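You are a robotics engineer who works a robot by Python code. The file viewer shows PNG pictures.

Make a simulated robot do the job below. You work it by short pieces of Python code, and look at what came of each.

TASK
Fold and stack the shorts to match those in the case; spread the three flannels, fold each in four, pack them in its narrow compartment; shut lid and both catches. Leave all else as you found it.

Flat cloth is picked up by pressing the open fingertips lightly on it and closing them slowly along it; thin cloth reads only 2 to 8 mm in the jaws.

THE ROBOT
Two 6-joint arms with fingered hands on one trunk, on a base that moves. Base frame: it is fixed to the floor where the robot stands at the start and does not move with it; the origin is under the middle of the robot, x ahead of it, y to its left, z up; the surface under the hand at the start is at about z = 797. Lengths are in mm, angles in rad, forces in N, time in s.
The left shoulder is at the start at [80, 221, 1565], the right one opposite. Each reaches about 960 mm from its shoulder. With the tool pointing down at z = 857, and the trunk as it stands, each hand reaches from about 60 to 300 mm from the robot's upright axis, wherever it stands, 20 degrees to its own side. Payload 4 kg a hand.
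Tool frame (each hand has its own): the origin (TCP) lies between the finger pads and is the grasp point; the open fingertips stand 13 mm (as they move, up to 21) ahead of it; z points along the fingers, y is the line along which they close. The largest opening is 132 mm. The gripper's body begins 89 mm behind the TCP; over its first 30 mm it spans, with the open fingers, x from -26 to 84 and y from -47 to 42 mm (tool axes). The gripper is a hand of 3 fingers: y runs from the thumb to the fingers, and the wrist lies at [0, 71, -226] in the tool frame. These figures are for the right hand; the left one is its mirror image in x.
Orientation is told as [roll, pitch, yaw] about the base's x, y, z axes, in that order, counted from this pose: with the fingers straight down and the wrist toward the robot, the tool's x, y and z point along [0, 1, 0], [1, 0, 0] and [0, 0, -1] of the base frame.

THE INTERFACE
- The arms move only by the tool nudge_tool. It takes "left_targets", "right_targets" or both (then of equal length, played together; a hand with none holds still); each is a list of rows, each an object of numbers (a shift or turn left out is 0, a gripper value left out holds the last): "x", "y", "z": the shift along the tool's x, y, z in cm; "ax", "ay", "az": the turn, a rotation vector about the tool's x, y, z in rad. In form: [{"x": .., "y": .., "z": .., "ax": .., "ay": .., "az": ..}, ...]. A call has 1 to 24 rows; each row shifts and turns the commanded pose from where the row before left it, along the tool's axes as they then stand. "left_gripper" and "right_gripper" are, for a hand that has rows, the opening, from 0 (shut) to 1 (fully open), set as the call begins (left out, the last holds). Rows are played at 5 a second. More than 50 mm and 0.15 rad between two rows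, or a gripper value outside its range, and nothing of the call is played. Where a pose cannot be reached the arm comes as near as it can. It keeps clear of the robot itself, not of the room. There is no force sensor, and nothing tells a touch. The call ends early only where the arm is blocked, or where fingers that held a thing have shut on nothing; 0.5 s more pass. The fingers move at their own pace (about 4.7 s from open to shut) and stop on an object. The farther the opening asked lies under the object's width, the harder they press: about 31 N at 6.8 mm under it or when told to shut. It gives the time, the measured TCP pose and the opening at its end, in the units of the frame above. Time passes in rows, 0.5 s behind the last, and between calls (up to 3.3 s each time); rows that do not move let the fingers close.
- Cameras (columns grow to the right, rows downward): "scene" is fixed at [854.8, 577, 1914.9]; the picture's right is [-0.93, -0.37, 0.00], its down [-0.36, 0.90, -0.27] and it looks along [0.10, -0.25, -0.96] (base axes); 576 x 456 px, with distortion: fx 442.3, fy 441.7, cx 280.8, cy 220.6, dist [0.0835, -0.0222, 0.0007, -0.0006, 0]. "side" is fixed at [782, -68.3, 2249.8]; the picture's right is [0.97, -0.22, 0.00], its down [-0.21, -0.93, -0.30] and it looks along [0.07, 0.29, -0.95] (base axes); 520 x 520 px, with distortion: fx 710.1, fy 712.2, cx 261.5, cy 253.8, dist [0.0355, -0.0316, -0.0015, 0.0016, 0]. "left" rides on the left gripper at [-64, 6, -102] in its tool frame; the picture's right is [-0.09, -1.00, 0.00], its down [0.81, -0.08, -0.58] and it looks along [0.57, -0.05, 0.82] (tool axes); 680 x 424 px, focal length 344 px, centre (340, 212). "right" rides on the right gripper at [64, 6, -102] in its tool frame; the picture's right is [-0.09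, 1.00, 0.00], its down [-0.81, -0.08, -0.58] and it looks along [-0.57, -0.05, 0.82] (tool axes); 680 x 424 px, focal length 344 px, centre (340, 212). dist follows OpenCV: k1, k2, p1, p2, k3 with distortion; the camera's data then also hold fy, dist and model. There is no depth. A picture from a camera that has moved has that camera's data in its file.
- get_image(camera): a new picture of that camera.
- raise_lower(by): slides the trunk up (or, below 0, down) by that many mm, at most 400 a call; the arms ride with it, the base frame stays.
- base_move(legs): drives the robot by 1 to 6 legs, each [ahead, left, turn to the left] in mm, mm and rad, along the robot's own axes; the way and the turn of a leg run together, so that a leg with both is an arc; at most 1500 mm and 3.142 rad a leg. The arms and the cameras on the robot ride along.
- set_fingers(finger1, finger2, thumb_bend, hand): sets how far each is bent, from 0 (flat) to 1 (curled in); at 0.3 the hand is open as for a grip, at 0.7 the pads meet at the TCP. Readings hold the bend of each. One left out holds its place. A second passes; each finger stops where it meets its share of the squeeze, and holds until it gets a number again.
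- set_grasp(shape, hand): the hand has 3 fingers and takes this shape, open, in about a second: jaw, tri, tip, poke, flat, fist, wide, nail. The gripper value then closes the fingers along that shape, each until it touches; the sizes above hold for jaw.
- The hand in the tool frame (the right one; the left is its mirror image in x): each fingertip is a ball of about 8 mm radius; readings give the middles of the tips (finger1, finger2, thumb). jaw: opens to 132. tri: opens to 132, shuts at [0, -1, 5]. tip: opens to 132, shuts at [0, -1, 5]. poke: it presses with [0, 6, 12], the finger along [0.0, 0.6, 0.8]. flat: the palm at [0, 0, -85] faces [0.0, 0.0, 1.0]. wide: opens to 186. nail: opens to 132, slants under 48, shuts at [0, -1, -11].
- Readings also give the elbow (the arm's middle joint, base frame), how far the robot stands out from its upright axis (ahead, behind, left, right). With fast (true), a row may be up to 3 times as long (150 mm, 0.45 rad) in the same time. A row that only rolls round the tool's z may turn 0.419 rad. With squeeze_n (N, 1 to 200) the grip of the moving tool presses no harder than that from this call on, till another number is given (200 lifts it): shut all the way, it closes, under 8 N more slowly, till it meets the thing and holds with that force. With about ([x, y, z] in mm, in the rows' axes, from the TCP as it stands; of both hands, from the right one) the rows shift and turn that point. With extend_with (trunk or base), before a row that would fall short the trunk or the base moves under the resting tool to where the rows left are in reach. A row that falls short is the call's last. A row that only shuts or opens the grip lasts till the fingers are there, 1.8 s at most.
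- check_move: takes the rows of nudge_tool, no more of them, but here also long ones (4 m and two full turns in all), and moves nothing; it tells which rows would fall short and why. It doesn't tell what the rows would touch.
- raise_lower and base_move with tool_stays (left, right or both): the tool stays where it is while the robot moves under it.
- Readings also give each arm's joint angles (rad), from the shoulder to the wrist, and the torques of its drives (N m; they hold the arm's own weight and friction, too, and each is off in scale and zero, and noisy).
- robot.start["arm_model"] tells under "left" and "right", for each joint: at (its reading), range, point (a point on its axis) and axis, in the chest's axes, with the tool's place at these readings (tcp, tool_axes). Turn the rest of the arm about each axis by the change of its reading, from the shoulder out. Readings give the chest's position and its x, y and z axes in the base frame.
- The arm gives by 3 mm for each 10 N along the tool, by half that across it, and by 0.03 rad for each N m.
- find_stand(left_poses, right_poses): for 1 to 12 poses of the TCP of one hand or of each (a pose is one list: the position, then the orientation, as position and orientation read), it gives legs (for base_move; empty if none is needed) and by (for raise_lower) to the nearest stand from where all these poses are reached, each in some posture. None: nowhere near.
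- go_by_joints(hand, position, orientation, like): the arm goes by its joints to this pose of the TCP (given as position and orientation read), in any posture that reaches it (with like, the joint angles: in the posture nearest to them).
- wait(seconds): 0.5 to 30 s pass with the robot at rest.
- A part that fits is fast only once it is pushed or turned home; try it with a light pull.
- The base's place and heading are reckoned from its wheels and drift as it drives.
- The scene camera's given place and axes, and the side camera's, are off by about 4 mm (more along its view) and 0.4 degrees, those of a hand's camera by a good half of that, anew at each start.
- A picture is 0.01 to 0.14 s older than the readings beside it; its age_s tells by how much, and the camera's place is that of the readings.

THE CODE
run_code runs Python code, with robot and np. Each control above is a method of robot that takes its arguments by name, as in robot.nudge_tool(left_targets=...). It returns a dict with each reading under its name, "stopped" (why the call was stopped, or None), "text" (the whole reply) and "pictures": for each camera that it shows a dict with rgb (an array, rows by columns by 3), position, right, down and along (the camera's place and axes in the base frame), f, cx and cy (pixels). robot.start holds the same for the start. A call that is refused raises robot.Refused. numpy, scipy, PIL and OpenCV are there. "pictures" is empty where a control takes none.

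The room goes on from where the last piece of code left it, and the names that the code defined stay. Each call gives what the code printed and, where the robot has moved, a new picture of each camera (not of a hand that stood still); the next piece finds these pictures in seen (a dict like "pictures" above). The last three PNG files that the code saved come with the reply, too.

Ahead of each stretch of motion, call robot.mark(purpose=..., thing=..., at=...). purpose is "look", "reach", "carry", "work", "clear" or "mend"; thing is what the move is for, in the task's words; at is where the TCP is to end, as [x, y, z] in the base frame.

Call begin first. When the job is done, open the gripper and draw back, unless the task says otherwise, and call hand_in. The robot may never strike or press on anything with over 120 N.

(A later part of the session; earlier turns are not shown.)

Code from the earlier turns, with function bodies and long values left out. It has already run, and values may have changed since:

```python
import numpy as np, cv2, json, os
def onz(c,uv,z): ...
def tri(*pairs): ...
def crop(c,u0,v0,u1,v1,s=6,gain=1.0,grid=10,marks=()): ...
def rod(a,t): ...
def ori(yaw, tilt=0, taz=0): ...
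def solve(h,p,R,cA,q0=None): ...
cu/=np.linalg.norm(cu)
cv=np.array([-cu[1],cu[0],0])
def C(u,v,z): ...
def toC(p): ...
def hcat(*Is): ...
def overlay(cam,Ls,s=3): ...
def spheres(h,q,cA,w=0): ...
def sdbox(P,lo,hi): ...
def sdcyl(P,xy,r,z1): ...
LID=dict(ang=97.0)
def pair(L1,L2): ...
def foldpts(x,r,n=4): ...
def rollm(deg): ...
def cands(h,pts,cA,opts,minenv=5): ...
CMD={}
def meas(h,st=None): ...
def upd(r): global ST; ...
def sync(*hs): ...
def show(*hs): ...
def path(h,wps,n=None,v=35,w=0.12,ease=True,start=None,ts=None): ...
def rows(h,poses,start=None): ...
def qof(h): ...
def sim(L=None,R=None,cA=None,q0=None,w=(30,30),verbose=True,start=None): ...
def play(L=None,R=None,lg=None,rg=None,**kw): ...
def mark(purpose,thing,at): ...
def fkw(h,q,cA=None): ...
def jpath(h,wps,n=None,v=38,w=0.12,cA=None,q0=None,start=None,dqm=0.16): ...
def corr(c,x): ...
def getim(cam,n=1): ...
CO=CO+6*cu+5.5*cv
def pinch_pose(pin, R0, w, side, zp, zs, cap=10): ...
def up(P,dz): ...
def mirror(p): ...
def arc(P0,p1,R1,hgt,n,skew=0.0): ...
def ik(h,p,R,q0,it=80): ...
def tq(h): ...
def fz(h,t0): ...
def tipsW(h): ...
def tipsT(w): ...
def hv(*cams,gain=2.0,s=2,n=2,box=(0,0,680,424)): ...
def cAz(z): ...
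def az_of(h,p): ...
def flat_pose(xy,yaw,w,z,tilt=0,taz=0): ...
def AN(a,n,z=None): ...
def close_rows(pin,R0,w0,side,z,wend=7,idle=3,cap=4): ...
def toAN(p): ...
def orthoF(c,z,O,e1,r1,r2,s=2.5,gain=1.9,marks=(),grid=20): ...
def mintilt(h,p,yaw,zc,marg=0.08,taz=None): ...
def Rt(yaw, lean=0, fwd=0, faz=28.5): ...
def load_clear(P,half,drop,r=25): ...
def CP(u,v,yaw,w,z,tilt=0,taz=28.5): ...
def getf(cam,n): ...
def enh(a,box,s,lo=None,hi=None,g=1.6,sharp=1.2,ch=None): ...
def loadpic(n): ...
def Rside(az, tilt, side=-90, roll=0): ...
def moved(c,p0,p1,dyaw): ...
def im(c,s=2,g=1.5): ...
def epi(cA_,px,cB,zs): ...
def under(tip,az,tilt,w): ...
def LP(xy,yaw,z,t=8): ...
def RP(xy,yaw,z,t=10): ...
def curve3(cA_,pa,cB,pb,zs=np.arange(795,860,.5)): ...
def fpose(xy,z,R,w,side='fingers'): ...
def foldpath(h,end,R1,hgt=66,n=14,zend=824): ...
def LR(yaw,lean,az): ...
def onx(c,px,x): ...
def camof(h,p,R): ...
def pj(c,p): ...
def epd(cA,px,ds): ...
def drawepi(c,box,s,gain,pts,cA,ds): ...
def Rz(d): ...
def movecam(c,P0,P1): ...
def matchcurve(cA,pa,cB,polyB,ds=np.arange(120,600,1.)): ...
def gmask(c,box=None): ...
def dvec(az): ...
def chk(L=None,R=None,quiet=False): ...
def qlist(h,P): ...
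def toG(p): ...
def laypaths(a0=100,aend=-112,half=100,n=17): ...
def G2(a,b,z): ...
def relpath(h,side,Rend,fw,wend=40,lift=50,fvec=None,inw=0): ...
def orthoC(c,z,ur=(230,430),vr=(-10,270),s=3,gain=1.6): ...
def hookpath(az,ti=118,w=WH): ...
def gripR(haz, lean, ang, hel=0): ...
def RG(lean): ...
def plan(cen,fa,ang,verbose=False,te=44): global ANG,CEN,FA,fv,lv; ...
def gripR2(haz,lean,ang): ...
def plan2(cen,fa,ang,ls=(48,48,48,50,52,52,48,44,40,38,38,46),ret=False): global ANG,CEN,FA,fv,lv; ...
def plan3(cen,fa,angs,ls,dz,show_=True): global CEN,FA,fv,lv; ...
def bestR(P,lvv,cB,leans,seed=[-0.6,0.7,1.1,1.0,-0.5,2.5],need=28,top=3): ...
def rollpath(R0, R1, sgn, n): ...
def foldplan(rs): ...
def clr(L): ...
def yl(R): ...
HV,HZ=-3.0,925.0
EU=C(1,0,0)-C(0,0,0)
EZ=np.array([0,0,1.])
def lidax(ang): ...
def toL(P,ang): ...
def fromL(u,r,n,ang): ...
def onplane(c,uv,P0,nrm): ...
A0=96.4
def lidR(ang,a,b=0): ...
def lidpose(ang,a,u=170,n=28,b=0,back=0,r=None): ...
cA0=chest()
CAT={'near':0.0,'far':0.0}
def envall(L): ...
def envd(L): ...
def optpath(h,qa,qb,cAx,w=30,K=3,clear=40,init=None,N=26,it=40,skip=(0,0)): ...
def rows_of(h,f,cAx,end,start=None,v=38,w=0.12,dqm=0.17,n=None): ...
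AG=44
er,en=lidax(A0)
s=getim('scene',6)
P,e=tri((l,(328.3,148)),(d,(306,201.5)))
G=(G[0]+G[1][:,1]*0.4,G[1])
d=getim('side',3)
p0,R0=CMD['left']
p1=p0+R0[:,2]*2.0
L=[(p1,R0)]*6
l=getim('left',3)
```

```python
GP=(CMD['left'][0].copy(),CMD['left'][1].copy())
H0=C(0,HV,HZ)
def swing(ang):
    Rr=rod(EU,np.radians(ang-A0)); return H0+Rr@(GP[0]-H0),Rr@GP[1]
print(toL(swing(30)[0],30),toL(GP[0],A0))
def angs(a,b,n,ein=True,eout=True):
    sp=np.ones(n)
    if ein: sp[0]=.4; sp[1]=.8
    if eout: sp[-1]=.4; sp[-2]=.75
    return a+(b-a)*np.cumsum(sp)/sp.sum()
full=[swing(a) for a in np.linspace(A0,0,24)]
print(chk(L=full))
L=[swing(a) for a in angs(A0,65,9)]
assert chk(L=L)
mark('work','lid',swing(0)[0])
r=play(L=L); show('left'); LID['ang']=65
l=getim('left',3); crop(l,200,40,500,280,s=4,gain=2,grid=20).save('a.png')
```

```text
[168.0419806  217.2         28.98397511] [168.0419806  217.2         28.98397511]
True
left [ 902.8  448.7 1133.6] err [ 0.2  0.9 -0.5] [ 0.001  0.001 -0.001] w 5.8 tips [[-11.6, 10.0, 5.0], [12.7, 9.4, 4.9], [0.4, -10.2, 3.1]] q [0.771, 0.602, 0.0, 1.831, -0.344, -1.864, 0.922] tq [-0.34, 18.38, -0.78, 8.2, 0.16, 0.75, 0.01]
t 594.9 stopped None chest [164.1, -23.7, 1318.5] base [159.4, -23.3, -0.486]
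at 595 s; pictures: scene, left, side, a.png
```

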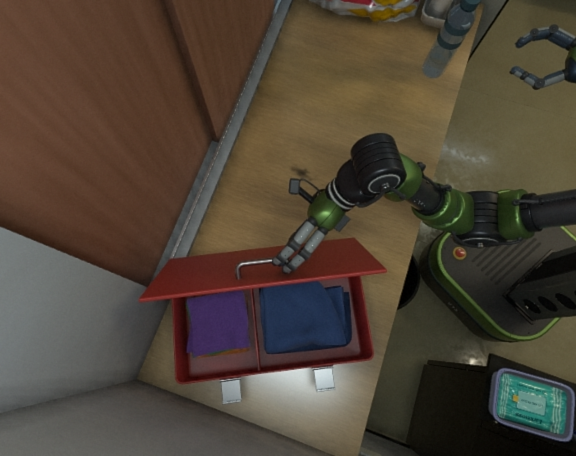

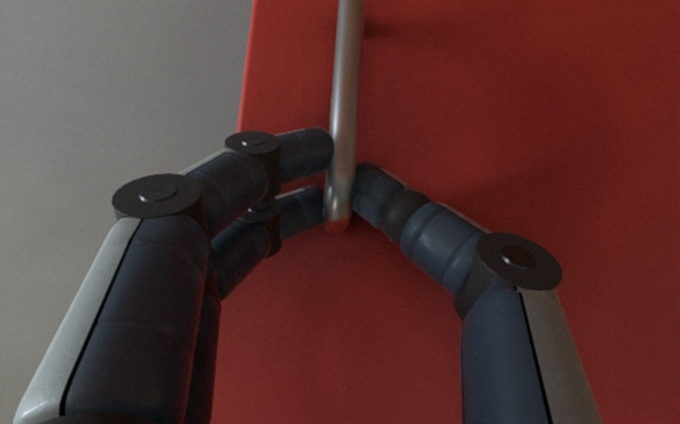

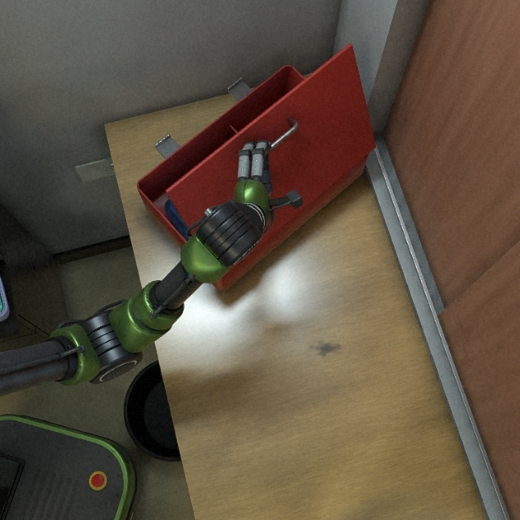

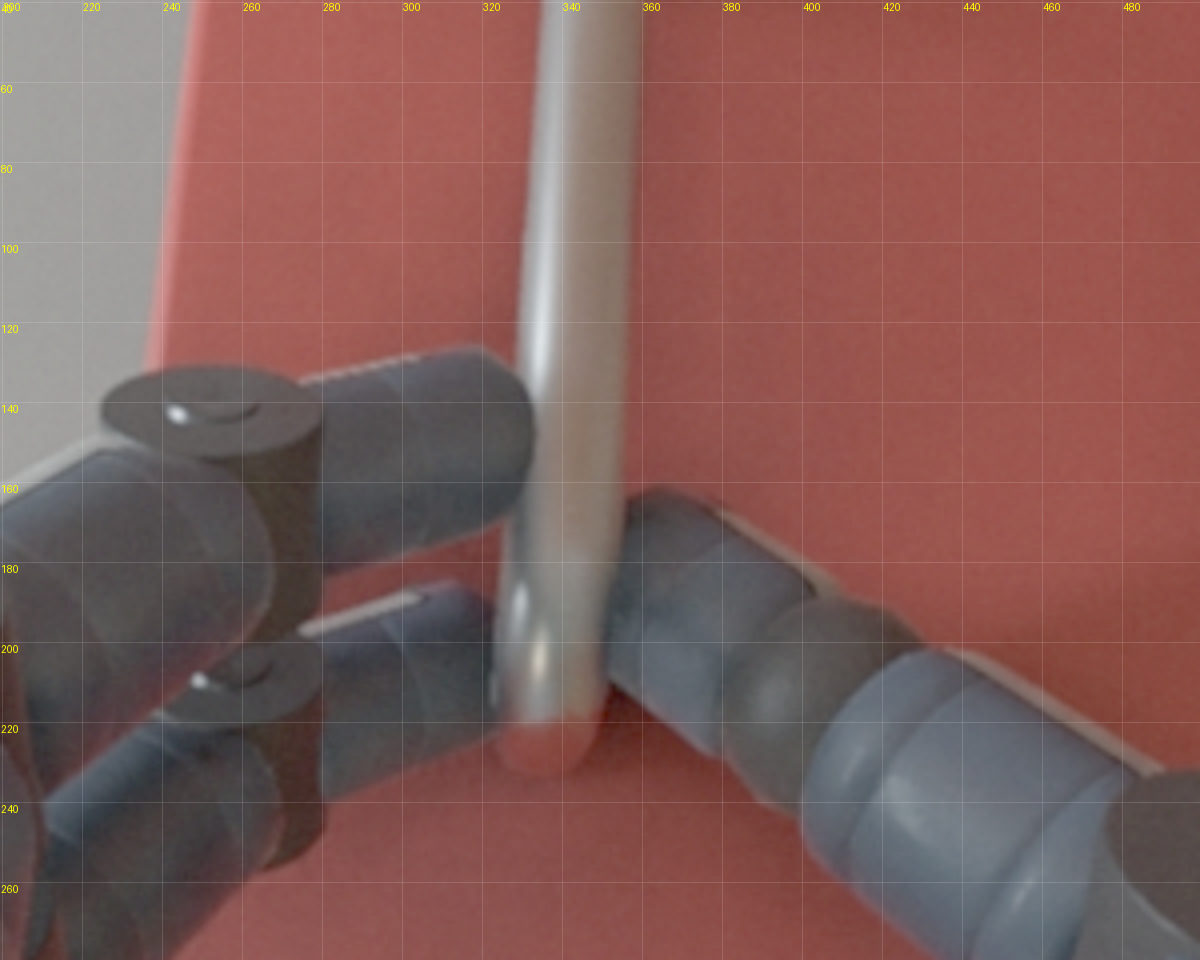

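```python
aa=list(angs(65,4,14,eout=False))+[2.0,1.0,0.4]
L=[swing(a) for a in aa]
assert chk(L=L)
mark('work','lid',L[-1][0])
r=play(L=L); show('left'); LID['ang']=0
print(toC(meas('left')[0]).round(1))
l=getim('left',3); crop(l,0,0,680,424,s=2,gain=2,grid=40).save('a.png')
s=getim('scene',4); d=getim('side',4)
hcat(crop(s,130,210,400,420,s=3,gain=1.4,grid=0),crop(d,120,50,390,300,s=3,gain=1.4,grid=0)).save('b.png')
```

```text
left [831.3 579.3 956.3] err [ 0.9 -1.6  0.8] [ 0.004  0.002 -0.005] w 5.8 tips [[-12.6, 9.2, 5.1], [13.1, 8.4, 5.0], [0.4, -10.2, 3.1]] q [1.421, 0.485, 0.0, 1.524, 0.948, -1.593, 1.056] tq [3.62, 16.7, -0.69, 7.93, -0.05, 0.2, 0.26]
t 598.5 stopped None chest [164.3, -23.8, 1318.7] base [159.4, -23.3, -0.486]
[168.1 212.1 956.3]
at 599 s; pictures: scene, left, side, a.png, b.png
```

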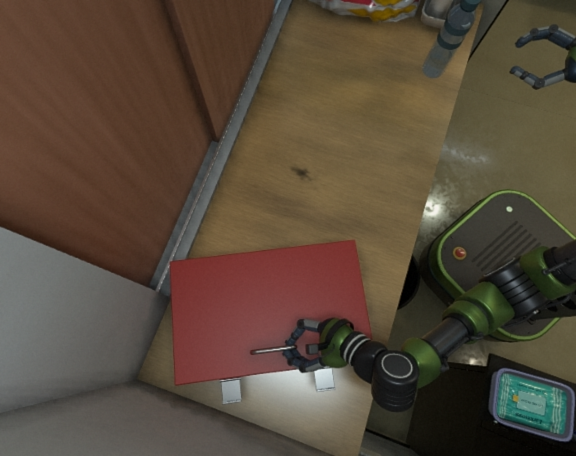

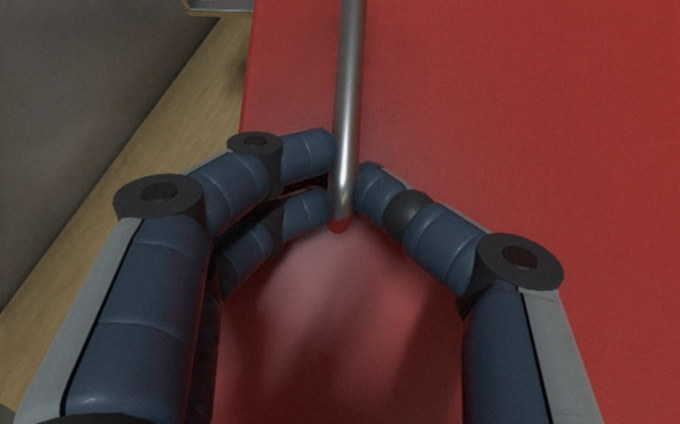

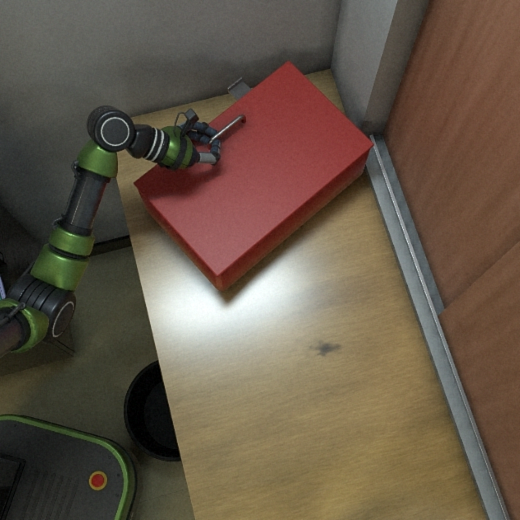

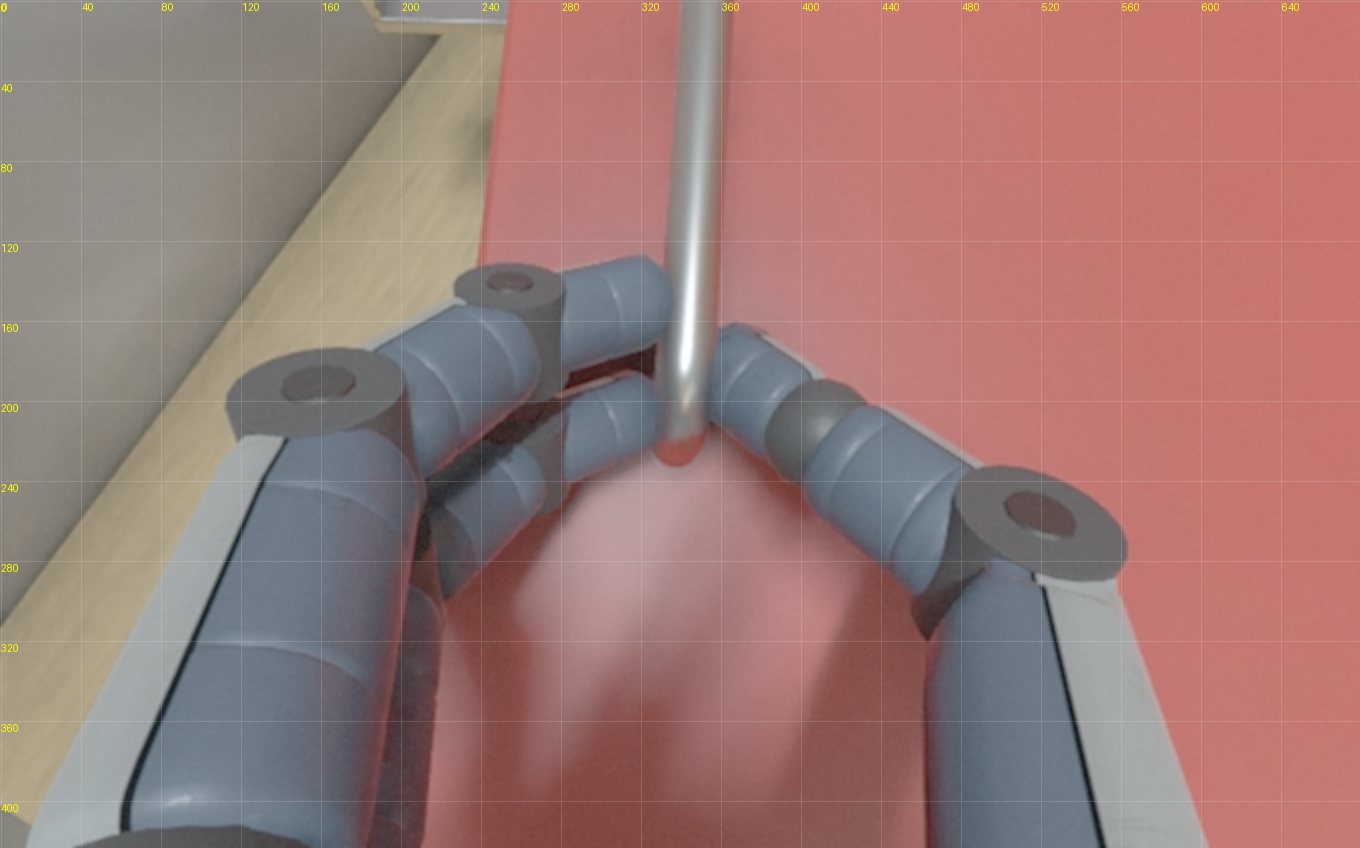

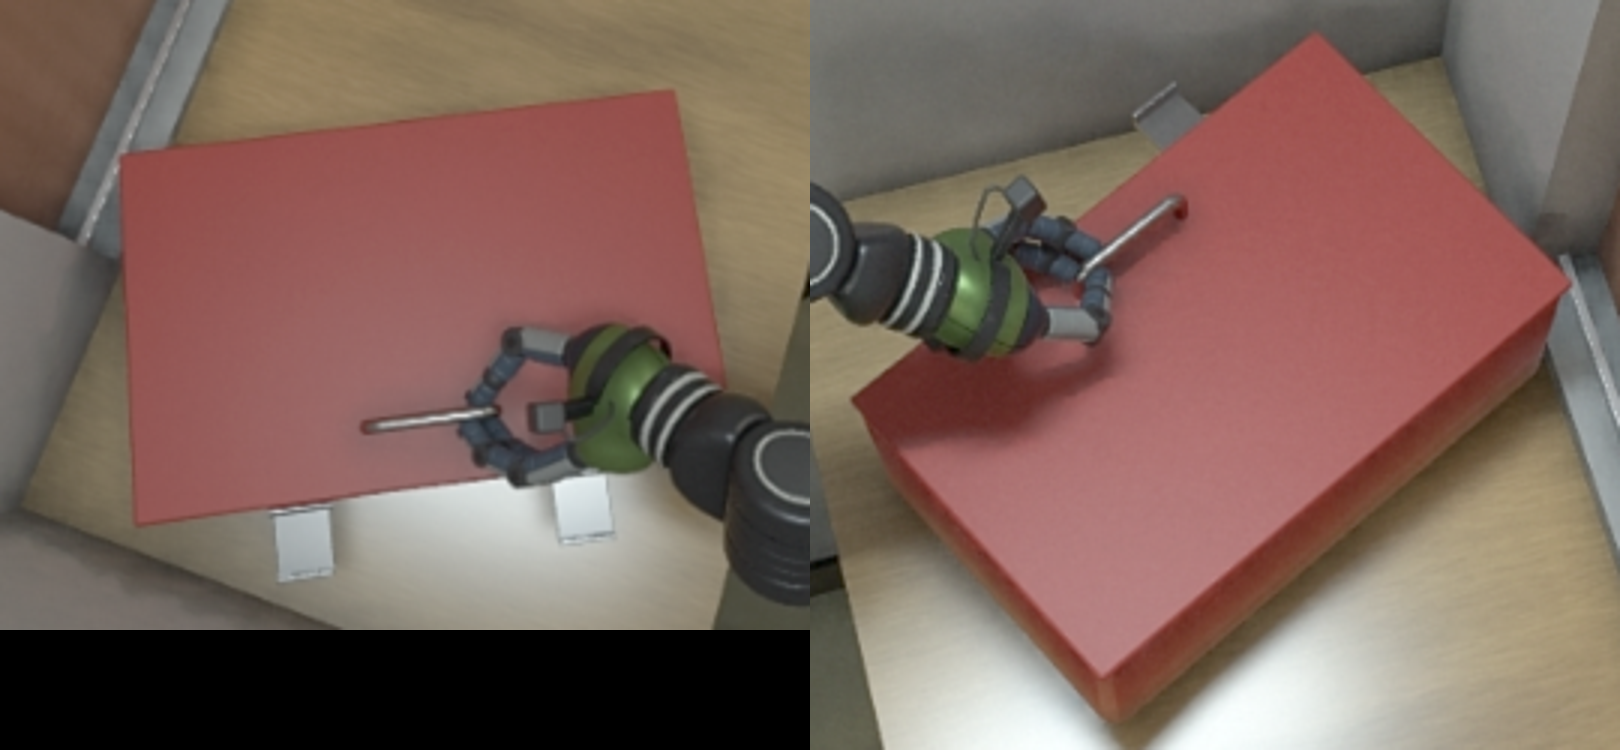

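```python
s=getim('scene',6); d=getim('side',6); l=getim('left',6)
hcat(crop(s,162,250,192,275,s=14,gain=1.6,grid=5),crop(d,358,132,388,157,s=14,gain=1.6,grid=5),crop(s,345,228,375,253,s=14,gain=1.6,grid=5)).save('a.png')
hcat(crop(s,162,372,192,397,s=14,gain=1.6,grid=5),crop(d,275,52,305,77,s=14,gain=1.6,grid=5),crop(d,205,262,235,295,s=14,gain=1.6,grid=5)).save('b.png')
crop(l,160,0,280,50,s=12,gain=2.2,grid=5).save('c.png')
for uv in ((138,381),(245,420),(355,455.5)): print('table edge scene',onz(s,uv,797).round(0))
for uv in ((131,117),(230,94),(330,69)): print('table edge side',onz(d,uv,797).round(0))
for uv in ((0,313),(110,165),(220,17)): print('table edge left',onz(l,uv,797).round(0))
```

```text
table edge scene [1140.  783.  797.]
table edge scene [873. 769. 797.]
table edge scene [616. 743. 797.]
table edge side [673. 761. 797.]
table edge side [905. 767. 797.]
table edge side [1145.  777.  797.]
table edge left [658. 756. 797.]
table edge left [789. 762. 797.]
table edge left [948. 769. 797.]
at 599 s; pictures: a.png, b.png, c.png
```

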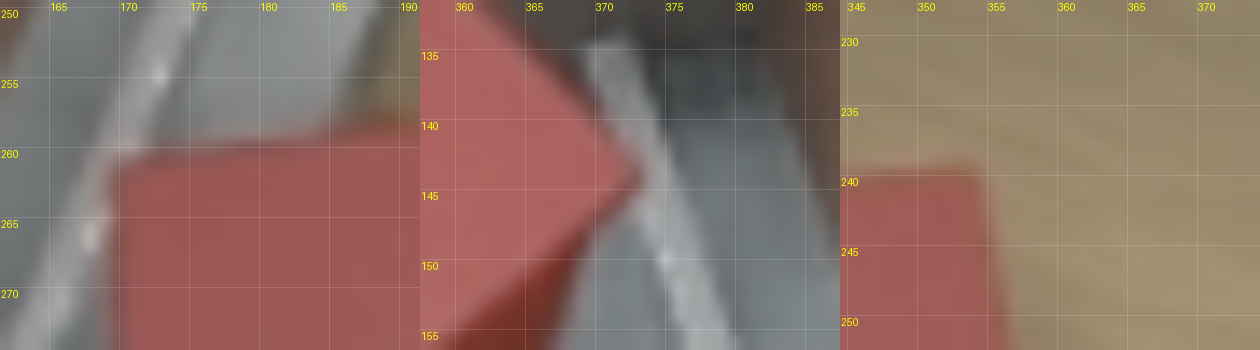

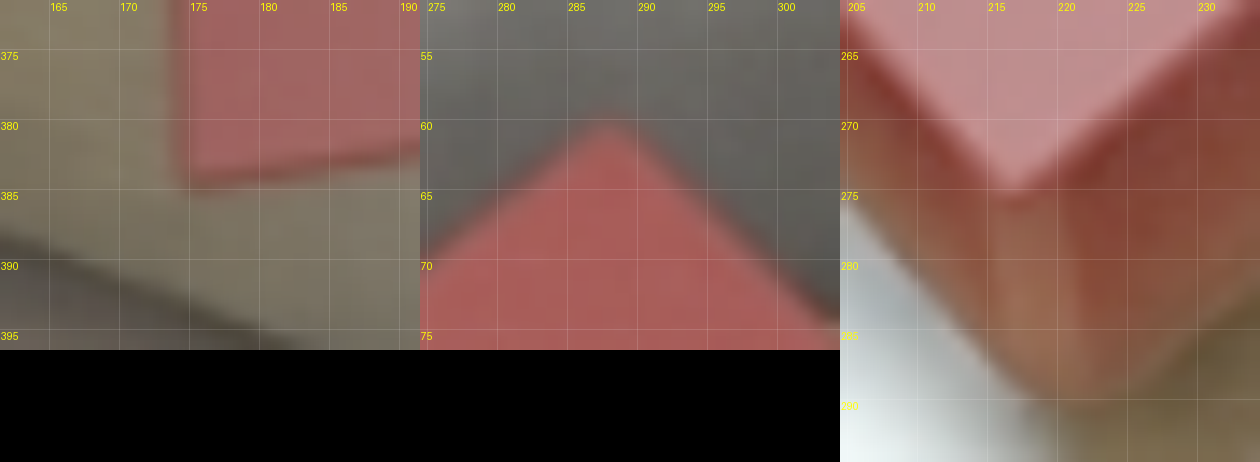

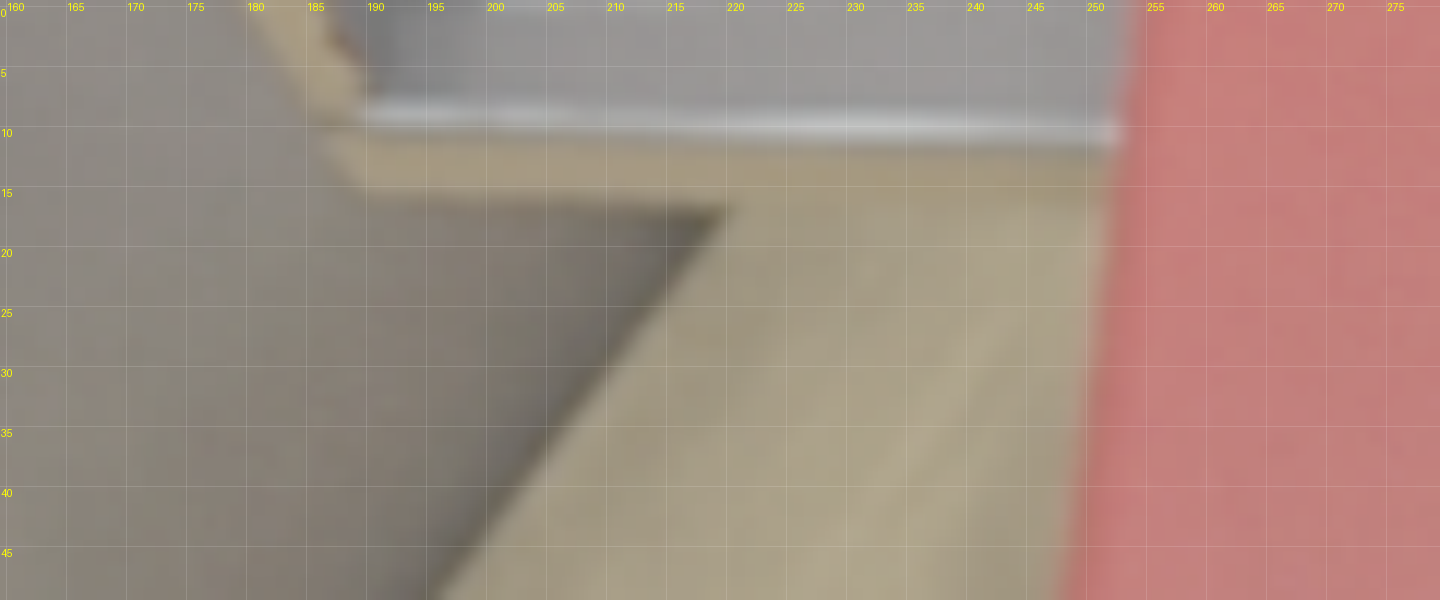

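```python
for nm,a_,b_ in [('back far',(169.3,261),(373.6,144)),('back near',(354.5,239.2),(216.7,275.8)),('front far',(174.2,385.2),(287.9,59.6))]:
    P,e=tri((s,a_),(d,b_)); print(nm,np.round(toC(P),1),e)
for nm,a_,b_ in [('plate near end top',(l,(189,10.3)),(s,(240.4,399))),('plate near end top',(l,(189,10.3)),(d,(228.7,91.5))),('plate end outer bottom',(l,(189,15.7)),(s,(240.6,401)))]:
    P,e=tri(a_,b_); print(nm,np.round(toC(P),1),e)
for uv in ((189,10.3),(220,11),(251,11.7),(189,15.7),(251,17),(185,9),(179,0)):
    print(uv,toC(onplane(l,uv,C(292,0,0),EU)).round(1))
for uv in ((219.3,380.3),(240.3,378.2),(221.2,381.8),(239.2,379.5),(222.2,403.5),(240.5,401.2)):
    print('far',uv,toC(onz(s,uv,889)).round(1))
for uv in ((311.8,368.5),(332.6,366),(313.7,369.6),(331.2,368),(316,391),(334.3,389)):
    print('near',uv,toC(onz(s,uv,889)).round(1))
```

```text
back far [418.   -2.8 934.7] [0.6, 0.6]
back near [-6.000e-01 -1.900e+00  9.353e+02] [0.3, 0.3]
front far [419.2 257.4 935.1] [0.7, 0.7]
plate near end top [291.6 306.1 887.4] [1.2, 1.2]
plate near end top [294.  308.5 883.7] [0.5, 0.5]
plate end outer bottom [292.7 309.8 880.8] [0.1, 0.1]
(189, 10.3) [292.  307.8 886.2]
(220, 11) [292.  288.8 888. ]
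(251, 11.7) [292.  270.1 889.8]
(189, 15.7) [292.  309.5 881.7]
(251, 17) [292.  270.9 885.4]
(185, 9) [292.  309.8 887. ]
(179, 0) [292.  310.7 893.7]
far (219.3, 380.3) [334.  262.3 889. ]
far (240.3, 378.2) [288.5 263.7 889. ]
far (221.2, 381.8) [330.2 265.8 889. ]
far (239.2, 379.5) [291.1 266.  889. ]
far (222.2, 403.5) [331.3 308.8 889. ]
far (240.5, 401.2) [292.2 309.2 889. ]
near (311.8, 368.5) [131.6 262.8 889. ]
near (332.6, 366) [ 85.8 263.  889. ]
near (313.7, 369.6) [127.8 265.5 889. ]
near (331.2, 368) [ 89.5 266.7 889. ]
near (316, 391) [129.  308.6 889. ]
near (334.3, 389) [ 89.4 309.2 889. ]
at 599 s; pictures: none, as the robot has not moved
```

```python
HC=np.array([263.0,888.5]); CU={'near':(89.5,128.5),'far':(291.5,330.8)}
def envall(L,catch=True):
    P=L[:,:3]; r=L[:,3]; Q=np.c_[(P-CO)@cu,(P-CO)@cv,P[:,2]]; o={}
    o['table']=sdbox(P,[615,-540,760],[1300,770,797])-r
    o['case']=sdbox(Q,[-1,-3,797],[419,259,935])-r
    o['handle']=sdbox(Q,[160,208,935],[258,218,966])-r
    if catch:
      for k,(u0,u1) in CU.items():
        if CAT[k] is None: continue
        a=np.radians(CAT[k]); dv=Q[:,1]-HC[0]; dz=Q[:,2]-HC[1]
        Q2=np.c_[Q[:,0],dv*np.cos(a)+dz*np.sin(a),-dv*np.sin(a)+dz*np.cos(a)]
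        o['plate_'+k]=sdbox(Q2,[u0,-2,-2],[u1,48,2])-r; o['lip_'+k]=sdbox(Q2,[u0,44,0],[u1,48,18])-r
    o['bottle']=sdcyl(P,[736,-277],32,1062)-r
    o['back']=1185-0.035*(P[:,1]-300)+np.where(P[:,1]>560,-40,15)-P[:,0]-r; o['leftwall']=755+0.045*(P[:,0]-658)-P[:,1]-r
    o['cab']=sdbox(P,[-300,360,0],[380,760,900])-r
    return o
CAT.update(near=-5.,far=-5.)
def ball(k,phi,r=36,off=9.75,du=13):
    a=np.radians(phi); return C(CU[k][0]+du,HC[0]+r*np.cos(a)+off*np.sin(a),HC[1]+r*np.sin(a)-off*np.cos(a))
def thpose(B,R,w): return B-R@tipsT(w)[2],R
def evalc(k,az,t,roll,w,cAx,q0=None):
    R=ori(az+roll,t,az); q=q0; worst={}; em=0; mm=9; Q=[]
    seq=[(-5,15,-18),(-5,15,0),(-5,15,13)]+[(ph,9.75,13) for ph in (-5,15,35,55,75,90)]
    for ph,off,du in seq:
        p,_=thpose(ball(k,ph,off=off,du=du),R,w); q,e,m=solve('left',p,R,cAx,q); em=max(em,e); mm=min(mm,m); Q.append(q)
        sv=CAT[k]; CAT[k]=ph; S=spheres('left',q,cAx,w); o=envall(S); CAT[k]=sv
        for kk,vv in o.items():
            if kk.endswith(k): vv=vv[:-2]
            if kk=='case': vv=vv[:-1]
            worst[kk]=min(worst.get(kk,999),vv.min())
    return em,mm,{kk:round(vv) for kk,vv in worst.items() if vv<40},Q
for dz in (0,-100,-170):
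  cAx=(cA0[0]+[0,0,dz],cA0[1])
  for az_ in (15,22,28):
    for t in (45,55,65):
        em,mm,wst,Q=evalc('far',az_,t,0,56,cAx)
        print(dz,az_,t,round(em,3),round(mm,2),wst,Q[2].round(2))
```

```text
0 15 45 0.169 0.44 {'case': -9, 'handle': 8, 'plate_far': 30, 'lip_far': 26} [ 1.34  1.07  0.47  0.04 -1.44 -0.58]
0 15 55 0.109 0.13 {'case': 0, 'handle': 4, 'plate_far': 11, 'lip_far': 12, 'leftwall': 6} [ 1.37  1.19  0.16  0.16 -1.13 -0.67]
0 15 65 0.598 0.13 {'case': 4, 'handle': 9, 'lip_near': 33, 'plate_far': 14, 'lip_far': 15, 'leftwall': -11} [ 1.4   1.    0.46  0.28 -1.12 -0.73]
0 22 45 0.156 0.43 {'case': -4, 'handle': 5, 'plate_far': 30, 'lip_far': 20, 'leftwall': 39} [ 1.33  1.07  0.46  0.03 -1.43 -0.45]
0 22 55 0.194 0.28 {'case': 5, 'handle': -3, 'plate_far': 6, 'lip_far': 7, 'leftwall': 23} [ 1.35  1.03  0.48  0.12 -1.28 -0.5 ]
0 22 65 0.0 0.29 {'case': 4, 'handle': 3, 'lip_near': 31, 'plate_far': 3, 'lip_far': 5, 'leftwall': 14} [ 1.38  1.06  0.32  0.24 -1.01 -0.6 ]
0 28 45 0.147 0.43 {'case': -4, 'handle': 4, 'plate_far': 28, 'lip_far': 17, 'leftwall': 33} [ 1.32  1.07  0.46  0.02 -1.43 -0.34]
0 28 55 0.454 0.13 {'case': 12, 'handle': -7, 'plate_far': -1, 'lip_far': -1, 'leftwall': -5} [ 1.34  1.17  0.19  0.1  -1.11 -0.39]
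0 28 65 0.0 0.47 {'case': 2, 'handle': -7, 'lip_near': 31, 'plate_far': 3, 'lip_far': 5, 'leftwall': 11} [ 1.36  0.97  0.51  0.18 -1.07 -0.43]
-100 15 45 0.125 0.13 {'case': -5, 'handle': 5, 'plate_far': 19, 'lip_far': 16, 'leftwall': 4} [ 1.34  1.35  0.16  0.04 -1.43 -0.59]
-100 15 55 0.489 0.13 {'case': 6, 'handle': 9, 'plate_far': 2, 'lip_far': 3, 'leftwall': -1} [ 1.37  1.27  0.27  0.15 -1.32 -0.64]
-100 15 65 0.0 0.45 {'case': 4, 'handle': 14, 'lip_near': 33, 'plate_far': 2, 'lip_far': 3, 'leftwall': 17} [ 1.4   1.03  0.67  0.26 -1.36 -0.66]
-100 22 45 0.108 0.17 {'case': 2, 'handle': 1, 'plate_far': 14, 'lip_far': 10, 'leftwall': 23} [ 1.33  1.33  0.2   0.03 -1.44 -0.46]
-100 22 55 0.0 0.37 {'case': 6, 'handle': 1, 'plate_far': 1, 'lip_far': 2, 'leftwall': 10} [ 1.35  1.2   0.41  0.12 -1.37 -0.49]
-100 22 65 0.0 0.47 {'case': 4, 'handle': 3, 'lip_near': 31, 'plate_far': 3, 'lip_far': 5, 'leftwall': 14} [ 1.38  0.97  0.79  0.21 -1.38 -0.51]
-100 28 45 0.083 0.35 {'case': 0, 'handle': 0, 'plate_far': 16, 'lip_far': 10, 'leftwall': 18} [ 1.32  1.21  0.46  0.03 -1.58 -0.34]
-100 28 55 0.0 0.41 {'case': 4, 'handle': -6, 'plate_far': 1, 'lip_far': 2, 'leftwall': 6} [ 1.34  1.14  0.52  0.09 -1.42 -0.36]
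-100 28 65 0.0 0.47 {'case': 2, 'handle': -7, 'lip_near': 31, 'plate_far': 3, 'lip_far': 5, 'leftwall': 11} [ 1.36  0.94  0.85  0.16 -1.39 -0.38]
-170 15 45 0.089 0.25 {'case': -5, 'handle': 3, 'plate_far': 21, 'lip_far': 13, 'leftwall': 25} [ 1.34  1.3   0.46  0.04 -1.68 -0.58]
-170 15 55 0.0 0.3 {'case': 7, 'handle': 11, 'plate_far': 1, 'lip_far': 1, 'leftwall': 15} [ 1.37  1.29  0.43  0.15 -1.5  -0.62]
-170 15 65 0.0 0.36 {'case': 4, 'handle': 14, 'lip_near': 33, 'plate_far': 2, 'lip_far': 3, 'leftwall': 17} [ 1.4   1.07  0.8   0.26 -1.52 -0.62]
-170 22 45 0.071 0.24 {'case': 0, 'handle': -1, 'plate_far': 18, 'lip_far': 10, 'leftwall': 23} [ 1.33  1.28  0.49  0.03 -1.69 -0.45]
-170 22 55 0.0 0.29 {'case': 6, 'handle': 1, 'plate_far': 1, 'lip_far': 2, 'leftwall': 10} [ 1.35  1.21  0.58  0.12 -1.56 -0.47]
-170 22 65 0.0 0.35 {'case': 4, 'handle': 3, 'lip_near': 31, 'plate_far': 3, 'lip_far': 5, 'leftwall': 14} [ 1.38  1.02  0.9   0.2  -1.53 -0.48]
-170 28 45 0.14 0.26 {'case': 0, 'handle': -2, 'plate_far': 14, 'lip_far': 10, 'leftwall': 16} [ 1.32  1.3   0.46  0.03 -1.67 -0.34]
-170 28 55 0.0 0.28 {'case': 4, 'handle': -6, 'plate_far': 1, 'lip_far': 2, 'leftwall': 6} [ 1.34  1.18  0.66  0.09 -1.59 -0.35]
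-170 28 65 0.0 0.34 {'case': 2, 'handle': -7, 'lip_near': 31, 'plate_far': 3, 'lip_far': 5, 'leftwall': 11} [ 1.35  1.    0.95  0.15 -1.54 -0.35]
at 599 s; pictures: none, as the robot has not moved
```

```python
res=[]
for w_ in (80,105):
  for az_ in (10,15,20):
    for t in (66,72,78):
      for roll in (0,10):
        em,mm,wst,Q=evalc('far',az_,t,roll,w_,cA0,q0=np.array([1.38,1.0,0.6,0.24,-1.0,-0.6]))
        if em<1e-3: print(w_,az_,t,roll,round(mm,2),wst,np.array(Q)[:,2].min().round(2),Q[2].round(2))
```

```text
80 15 72 0 0.3 {'case': 5, 'handle': 16, 'lip_near': 28, 'plate_far': 2, 'lip_far': 3, 'leftwall': 17} 0.33 [ 1.42  1.04  0.33  0.41 -0.96 -0.84]
80 15 78 0 0.41 {'case': -5, 'handle': 18, 'plate_near': 28, 'lip_near': 15, 'plate_far': 3, 'lip_far': 4, 'leftwall': 19} 0.49 [ 1.44  0.93  0.49  0.5  -0.94 -0.89]
80 20 66 0 0.2 {'case': 6, 'handle': 5, 'plate_far': 1, 'lip_far': 2, 'leftwall': 12} 0.23 [ 1.38  1.11  0.23  0.28 -0.97 -0.66]
80 20 72 0 0.45 {'case': 5, 'handle': 7, 'plate_near': 39, 'lip_near': 26, 'plate_far': 2, 'lip_far': 4, 'leftwall': 15} 0.54 [ 1.4   0.94  0.54  0.34 -1.02 -0.68]
80 20 78 0 0.43 {'case': -5, 'handle': 8, 'plate_near': 26, 'lip_near': 13, 'plate_far': 3, 'lip_far': 5, 'leftwall': 18} 0.64 [ 1.42  0.86  0.64  0.42 -0.96 -0.73]
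80 20 78 10 0.4 {'case': 6, 'handle': 18, 'plate_near': 27, 'lip_near': 14, 'plate_far': 3, 'lip_far': 5, 'leftwall': 2} 0.45 [ 1.44  0.95  0.45  0.57 -0.97 -0.74]
105 15 72 0 0.35 {'case': 7, 'handle': 15, 'lip_near': 40, 'plate_far': 0, 'lip_far': 1, 'leftwall': 15} 0.38 [ 1.42  1.03  0.38  0.4  -1.   -0.81]
105 15 78 0 0.41 {'case': 7, 'handle': 17, 'plate_near': 39, 'lip_near': 26, 'plate_far': 1, 'lip_far': 2, 'leftwall': 18} 0.54 [ 1.43  0.92  0.54  0.49 -0.98 -0.86]
105 20 72 0 0.45 {'case': 6, 'handle': 6, 'lip_near': 38, 'plate_far': 0, 'lip_far': 1, 'leftwall': 12} 0.56 [ 1.4   0.94  0.56  0.33 -1.04 -0.66]
105 20 78 0 0.43 {'case': 6, 'handle': 8, 'plate_near': 37, 'lip_near': 24, 'plate_far': 1, 'lip_far': 3, 'leftwall': 16} 0.67 [ 1.41  0.86  0.67  0.41 -0.99 -0.71]
105 20 78 10 0.4 {'case': 6, 'handle': 20, 'plate_near': 38, 'lip_near': 25, 'plate_far': 1, 'lip_far': 3, 'leftwall': -4} 0.49 [ 1.44  0.95  0.49  0.55 -1.   -0.71]
at 599 s; pictures: none, as the robot has not moved
```

```python
WC=100; RC=ori(16+2,73,16)
for k in ('near','far'):
    em,mm,wst,Q=evalc(k,16,73,2,WC,cA0,q0=np.array([1.38,1.0,0.6,0.24,-1.0,-0.6])); print(k,em,mm,wst,Q[0].round(2),Q[2].round(2),Q[-1].round(2))
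p0,R0=CMD['left']
BO=(p0-R0[:,2]*28+EZ*6,R0)
PN=thpose(ball('near',-5,off=15,du=-32),RC,WC)
qa,e,m=solve('left',*BO,cA0,qof('left')); qb,e2,m2=solve('left',*PN,cA0,Q[0]); print(qa.round(2),qb.round(2),e,e2,toC(PN[0]))
c_,f,X=optpath('left',qa,qb,cA0,w=80,K=2,clear=32,it=25,N=20)
L0=[(p0,R0),(p0,R0),(p0-R0[:,2]*4+EZ*1,R0),(p0-R0[:,2]*14+EZ*3,R0),BO]
L1=rows_of('left',f,cA0,PN,start=BO,w=0.13,v=32)
L=L0+L1[1:]
sim(L=L,w=(80,40)); print(len(L),[np.round(toC(p)).astype(int).tolist() for p,R in L])
qq=qof('left'); out=[]
for i,(p,R) in enumerate(L):
    qq,e,m=solve('left',p,R,cA0,qq); e_=envd(spheres('left',qq,cA0,min(WC,5+7*(i+1)))); out.append((round(e_[0]),e_[1]))
print(out); print(chk(L=L))
```

```text
near 0.00011598864695476477 0.23420663220568172 {'case': 7, 'plate_near': 0, 'lip_near': 2} [ 1.63  0.28  1.68  0.44 -1.58 -0.76] [ 1.6   0.34  1.59  0.43 -1.54 -0.74] [ 1.55  0.36  1.74  0.41 -1.67 -0.64]
far 4.813522490393778e-05 0.3600797198242104 {'case': 7, 'handle': 16, 'lip_near': 35, 'plate_far': 0, 'lip_far': 1, 'leftwall': 12} [ 1.44  0.82  0.78  0.4  -1.18 -0.73] [ 1.42  1.02  0.39  0.43 -1.   -0.79] [ 1.39  0.9   0.79  0.36 -1.24 -0.64]
[ 1.44  0.47  1.63  0.96 -1.66  1.13] [ 1.65  0.25  1.72  0.45 -1.6  -0.77] 1.3321166425538388e-05 5.138170520167628e-06 [ 71.22910077 296.62819161 927.91809512]
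left n 20 {'err': 0.0, 'marg': 0.155, 'env': (0, 'case', 0), 'dq': 0.151, 'step': 21.095, 'rot': 0.148, 'sing': 1.59} q [ 1.65  0.25  1.72  0.45 -1.6  -0.77]
arm gap (294, 17)
20 [[168, 214, 955], [168, 214, 955], [165, 214, 959], [158, 214, 968], [148, 214, 981], [146, 222, 993], [142, 229, 1003], [137, 237, 1012], [129, 246, 1019], [119, 258, 1023], [106, 271, 1024], [91, 285, 1022], [76, 299, 1016], [62, 310, 1008], [53, 317, 996], [51, 318, 982], [55, 314, 966], [63, 307, 948], [69, 300, 935], [71, 297, 928]]
[(-1, 'case'), (-1, 'case'), (3, 'case'), (11, 'handle'), (18, 'handle'), (21, 'handle'), (26, 'handle'), (31, 'handle'), (38, 'handle'), (46, 'handle'), (50, 'case'), (41, 'case'), (28, 'case'), (21, 'case'), (25, 'case'), (31, 'case'), (34, 'case'), (31, 'plate_near'), (25, 'plate_near'), (25, 'plate_near')]
True
at 599 s; pictures: scene, side
```

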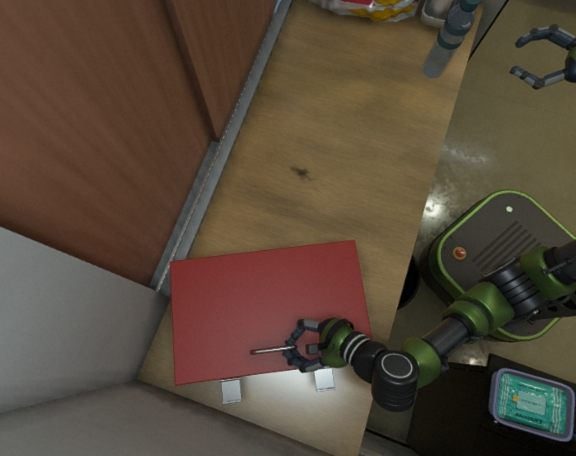

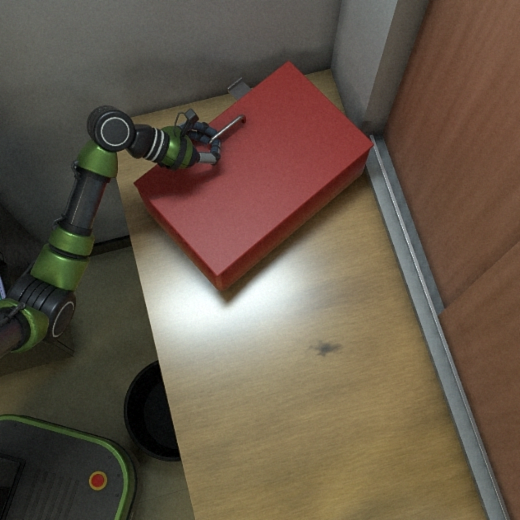

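```python
L1=rows_of('left',f,cA0,PN,start=BO,w=0.13,v=32,n=19)
L=L0+L1[1:]
q,rep,pm=sim(L=L,w=(80,40))
assert chk(L=L) and rep['left']['rot']<0.148
mark('reach','near catch',PN[0])
r=play(L=L,lg=WC,squeeze_n=200); show('left')
print([toC(t).round(1) for t in tipsW('left')])
l=getim('left',4); crop(l,0,0,680,424,s=2,gain=1.6,grid=40).save('a.png')
s=getim('scene',4); d=getim('side',4)
hcat(crop(s,290,330,400,430,s=7,gain=1.2,grid=10),crop(d,100,105,210,205,s=7,gain=1.5,grid=10)).save('b.png')
```

```text
left n 23 {'err': 0.0, 'marg': 0.155, 'env': (0, 'case', 0), 'dq': 0.125, 'step': 17.72, 'rot': 0.122, 'sing': 1.59} q [ 1.65  0.25  1.72  0.45 -1.6  -0.77]
arm gap (294, 20)
left [704.5 606.9 928.3] err [-1.4 -0.5  0.4] [-0.    -0.002 -0.   ] w 100.4 tips [[-12.3, 56.8, 5.1], [11.6, 57.9, 5.2], [0.1, -58.8, 4.6]] q [1.655, 0.246, 0.0, 1.724, 0.456, -1.593, -0.77] tq [-0.4, 13.77, -1.01, 8.56, 0.76, 0.68, -0.09]
t 604.8 stopped None chest [162.7, -23.6, 1318.6] base [159.4, -23.3, -0.486]
[array([ 88.6, 282.2, 981.6]), array([ 93.9, 305.5, 981.8]), array([ 57. , 297.6, 870.7])]
at 605 s; pictures: scene, left, side, a.png, b.png
```

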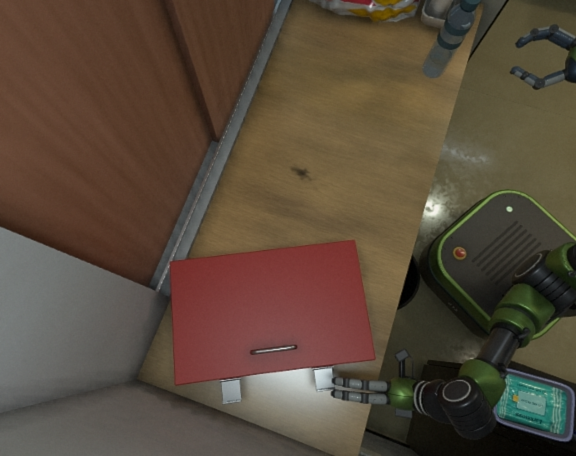

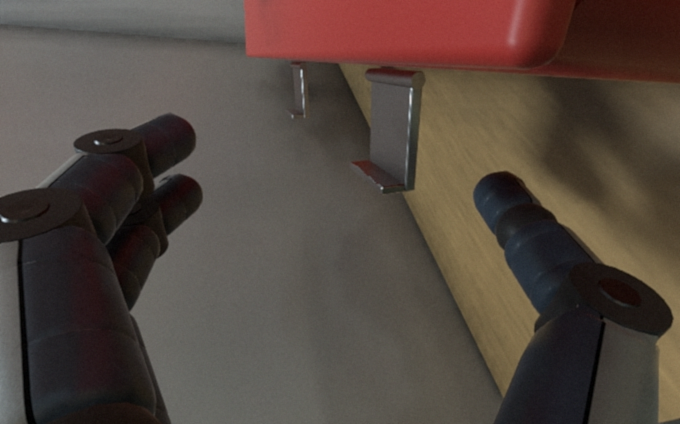

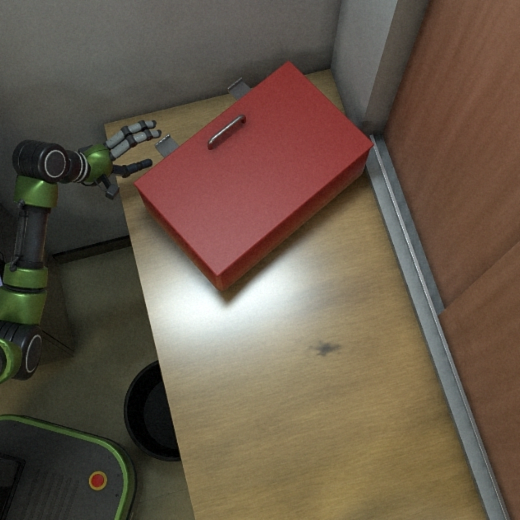

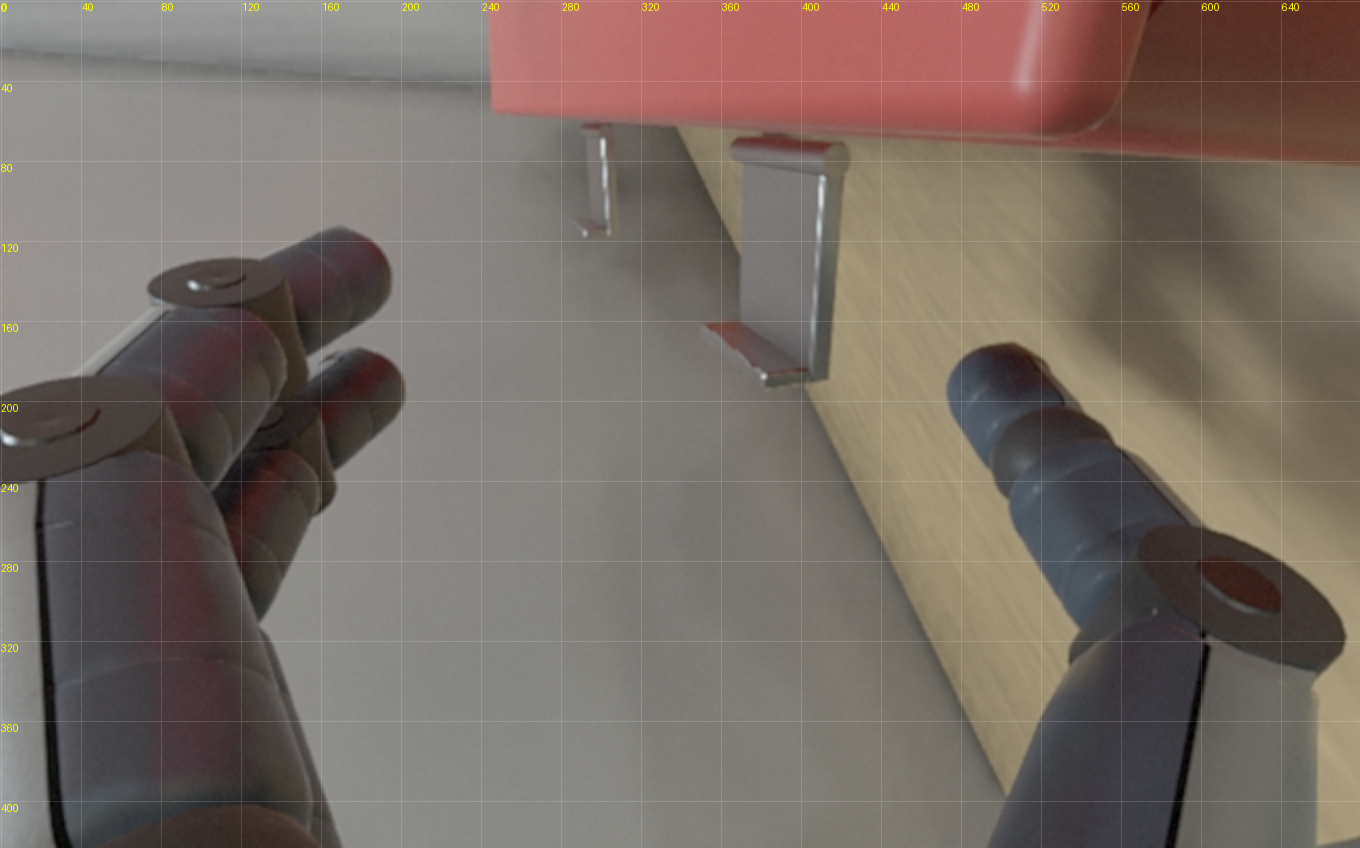

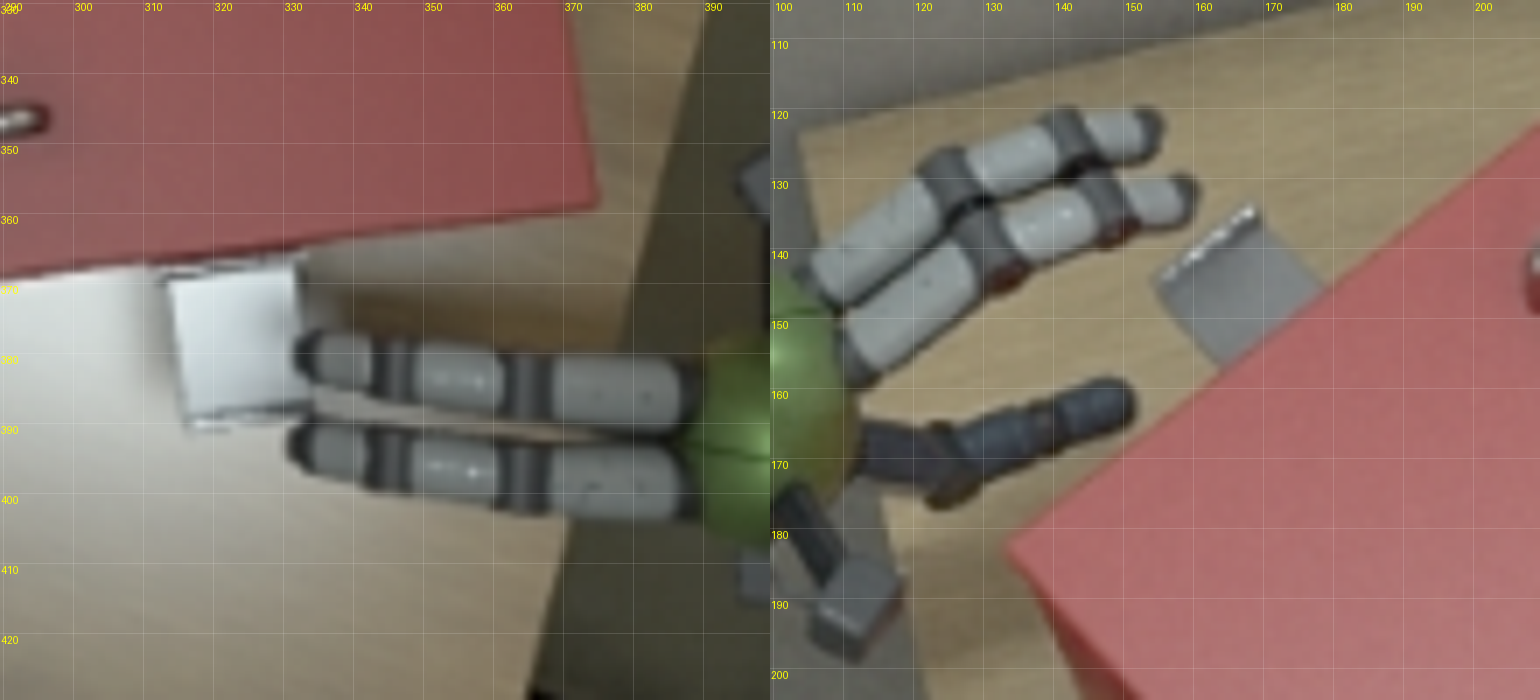

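```python
crop(l,335,55,445,205,s=7,gain=2.2,grid=10).save('a.png')
for nm,uv,u in (('knuckle',(417.6,78),86.5),('top in',(411,87),89.5),('top out',(405.5,186),89.5),('bot in',(421,87),89.5),('bot out',(413.3,189),89.5),('lip tip',(382,191),89.5),('lip far tip',(351,163),128.5),('knuckle far',(370,74.5),131.5),('lid corner',(545,66),0),('lid far corner',(246,55),418),('far knuckle',(302,64),288.5),('far bot out',(307,117),291.5)):
    print(nm,toC(onplane(l,uv,C(u,0,0),EU)).round(1))
P,e=tri((l,(382,190)),(s,(334,388.7))); print(toC(P).round(1),e)
P,e=tri((l,(382,190)),(d,(155.7,144))); print(toC(P).round(1),e)
print('cam',toC(np.array(l['position'])).round(1))
```

```text
knuckle [ 86.5 259.4 893.4]
top in [ 89.5 262.9 894. ]
top out [ 89.5 303.5 890. ]
bot in [ 89.5 262.7 889.6]
bot out [ 89.5 305.1 885.9]
lip tip [ 89.5 305.3 901.1]
lip far tip [128.5 303.7 901.4]
knuckle far [131.5 260.1 893.9]
lid corner [ -0.  255.2 925.8]
lid far corner [418.  253.2 932.2]
far knuckle [288.5 258.2 893.7]
far bot out [291.5 304.2 887.3]
[ 91.3 306.5 900.3] [0.9, 0.9]
[ 94.1 307.5 899.2] [1.0, 1.0]
cam [-36.4 256.7 964.5]
at 605 s; pictures: a.png
```

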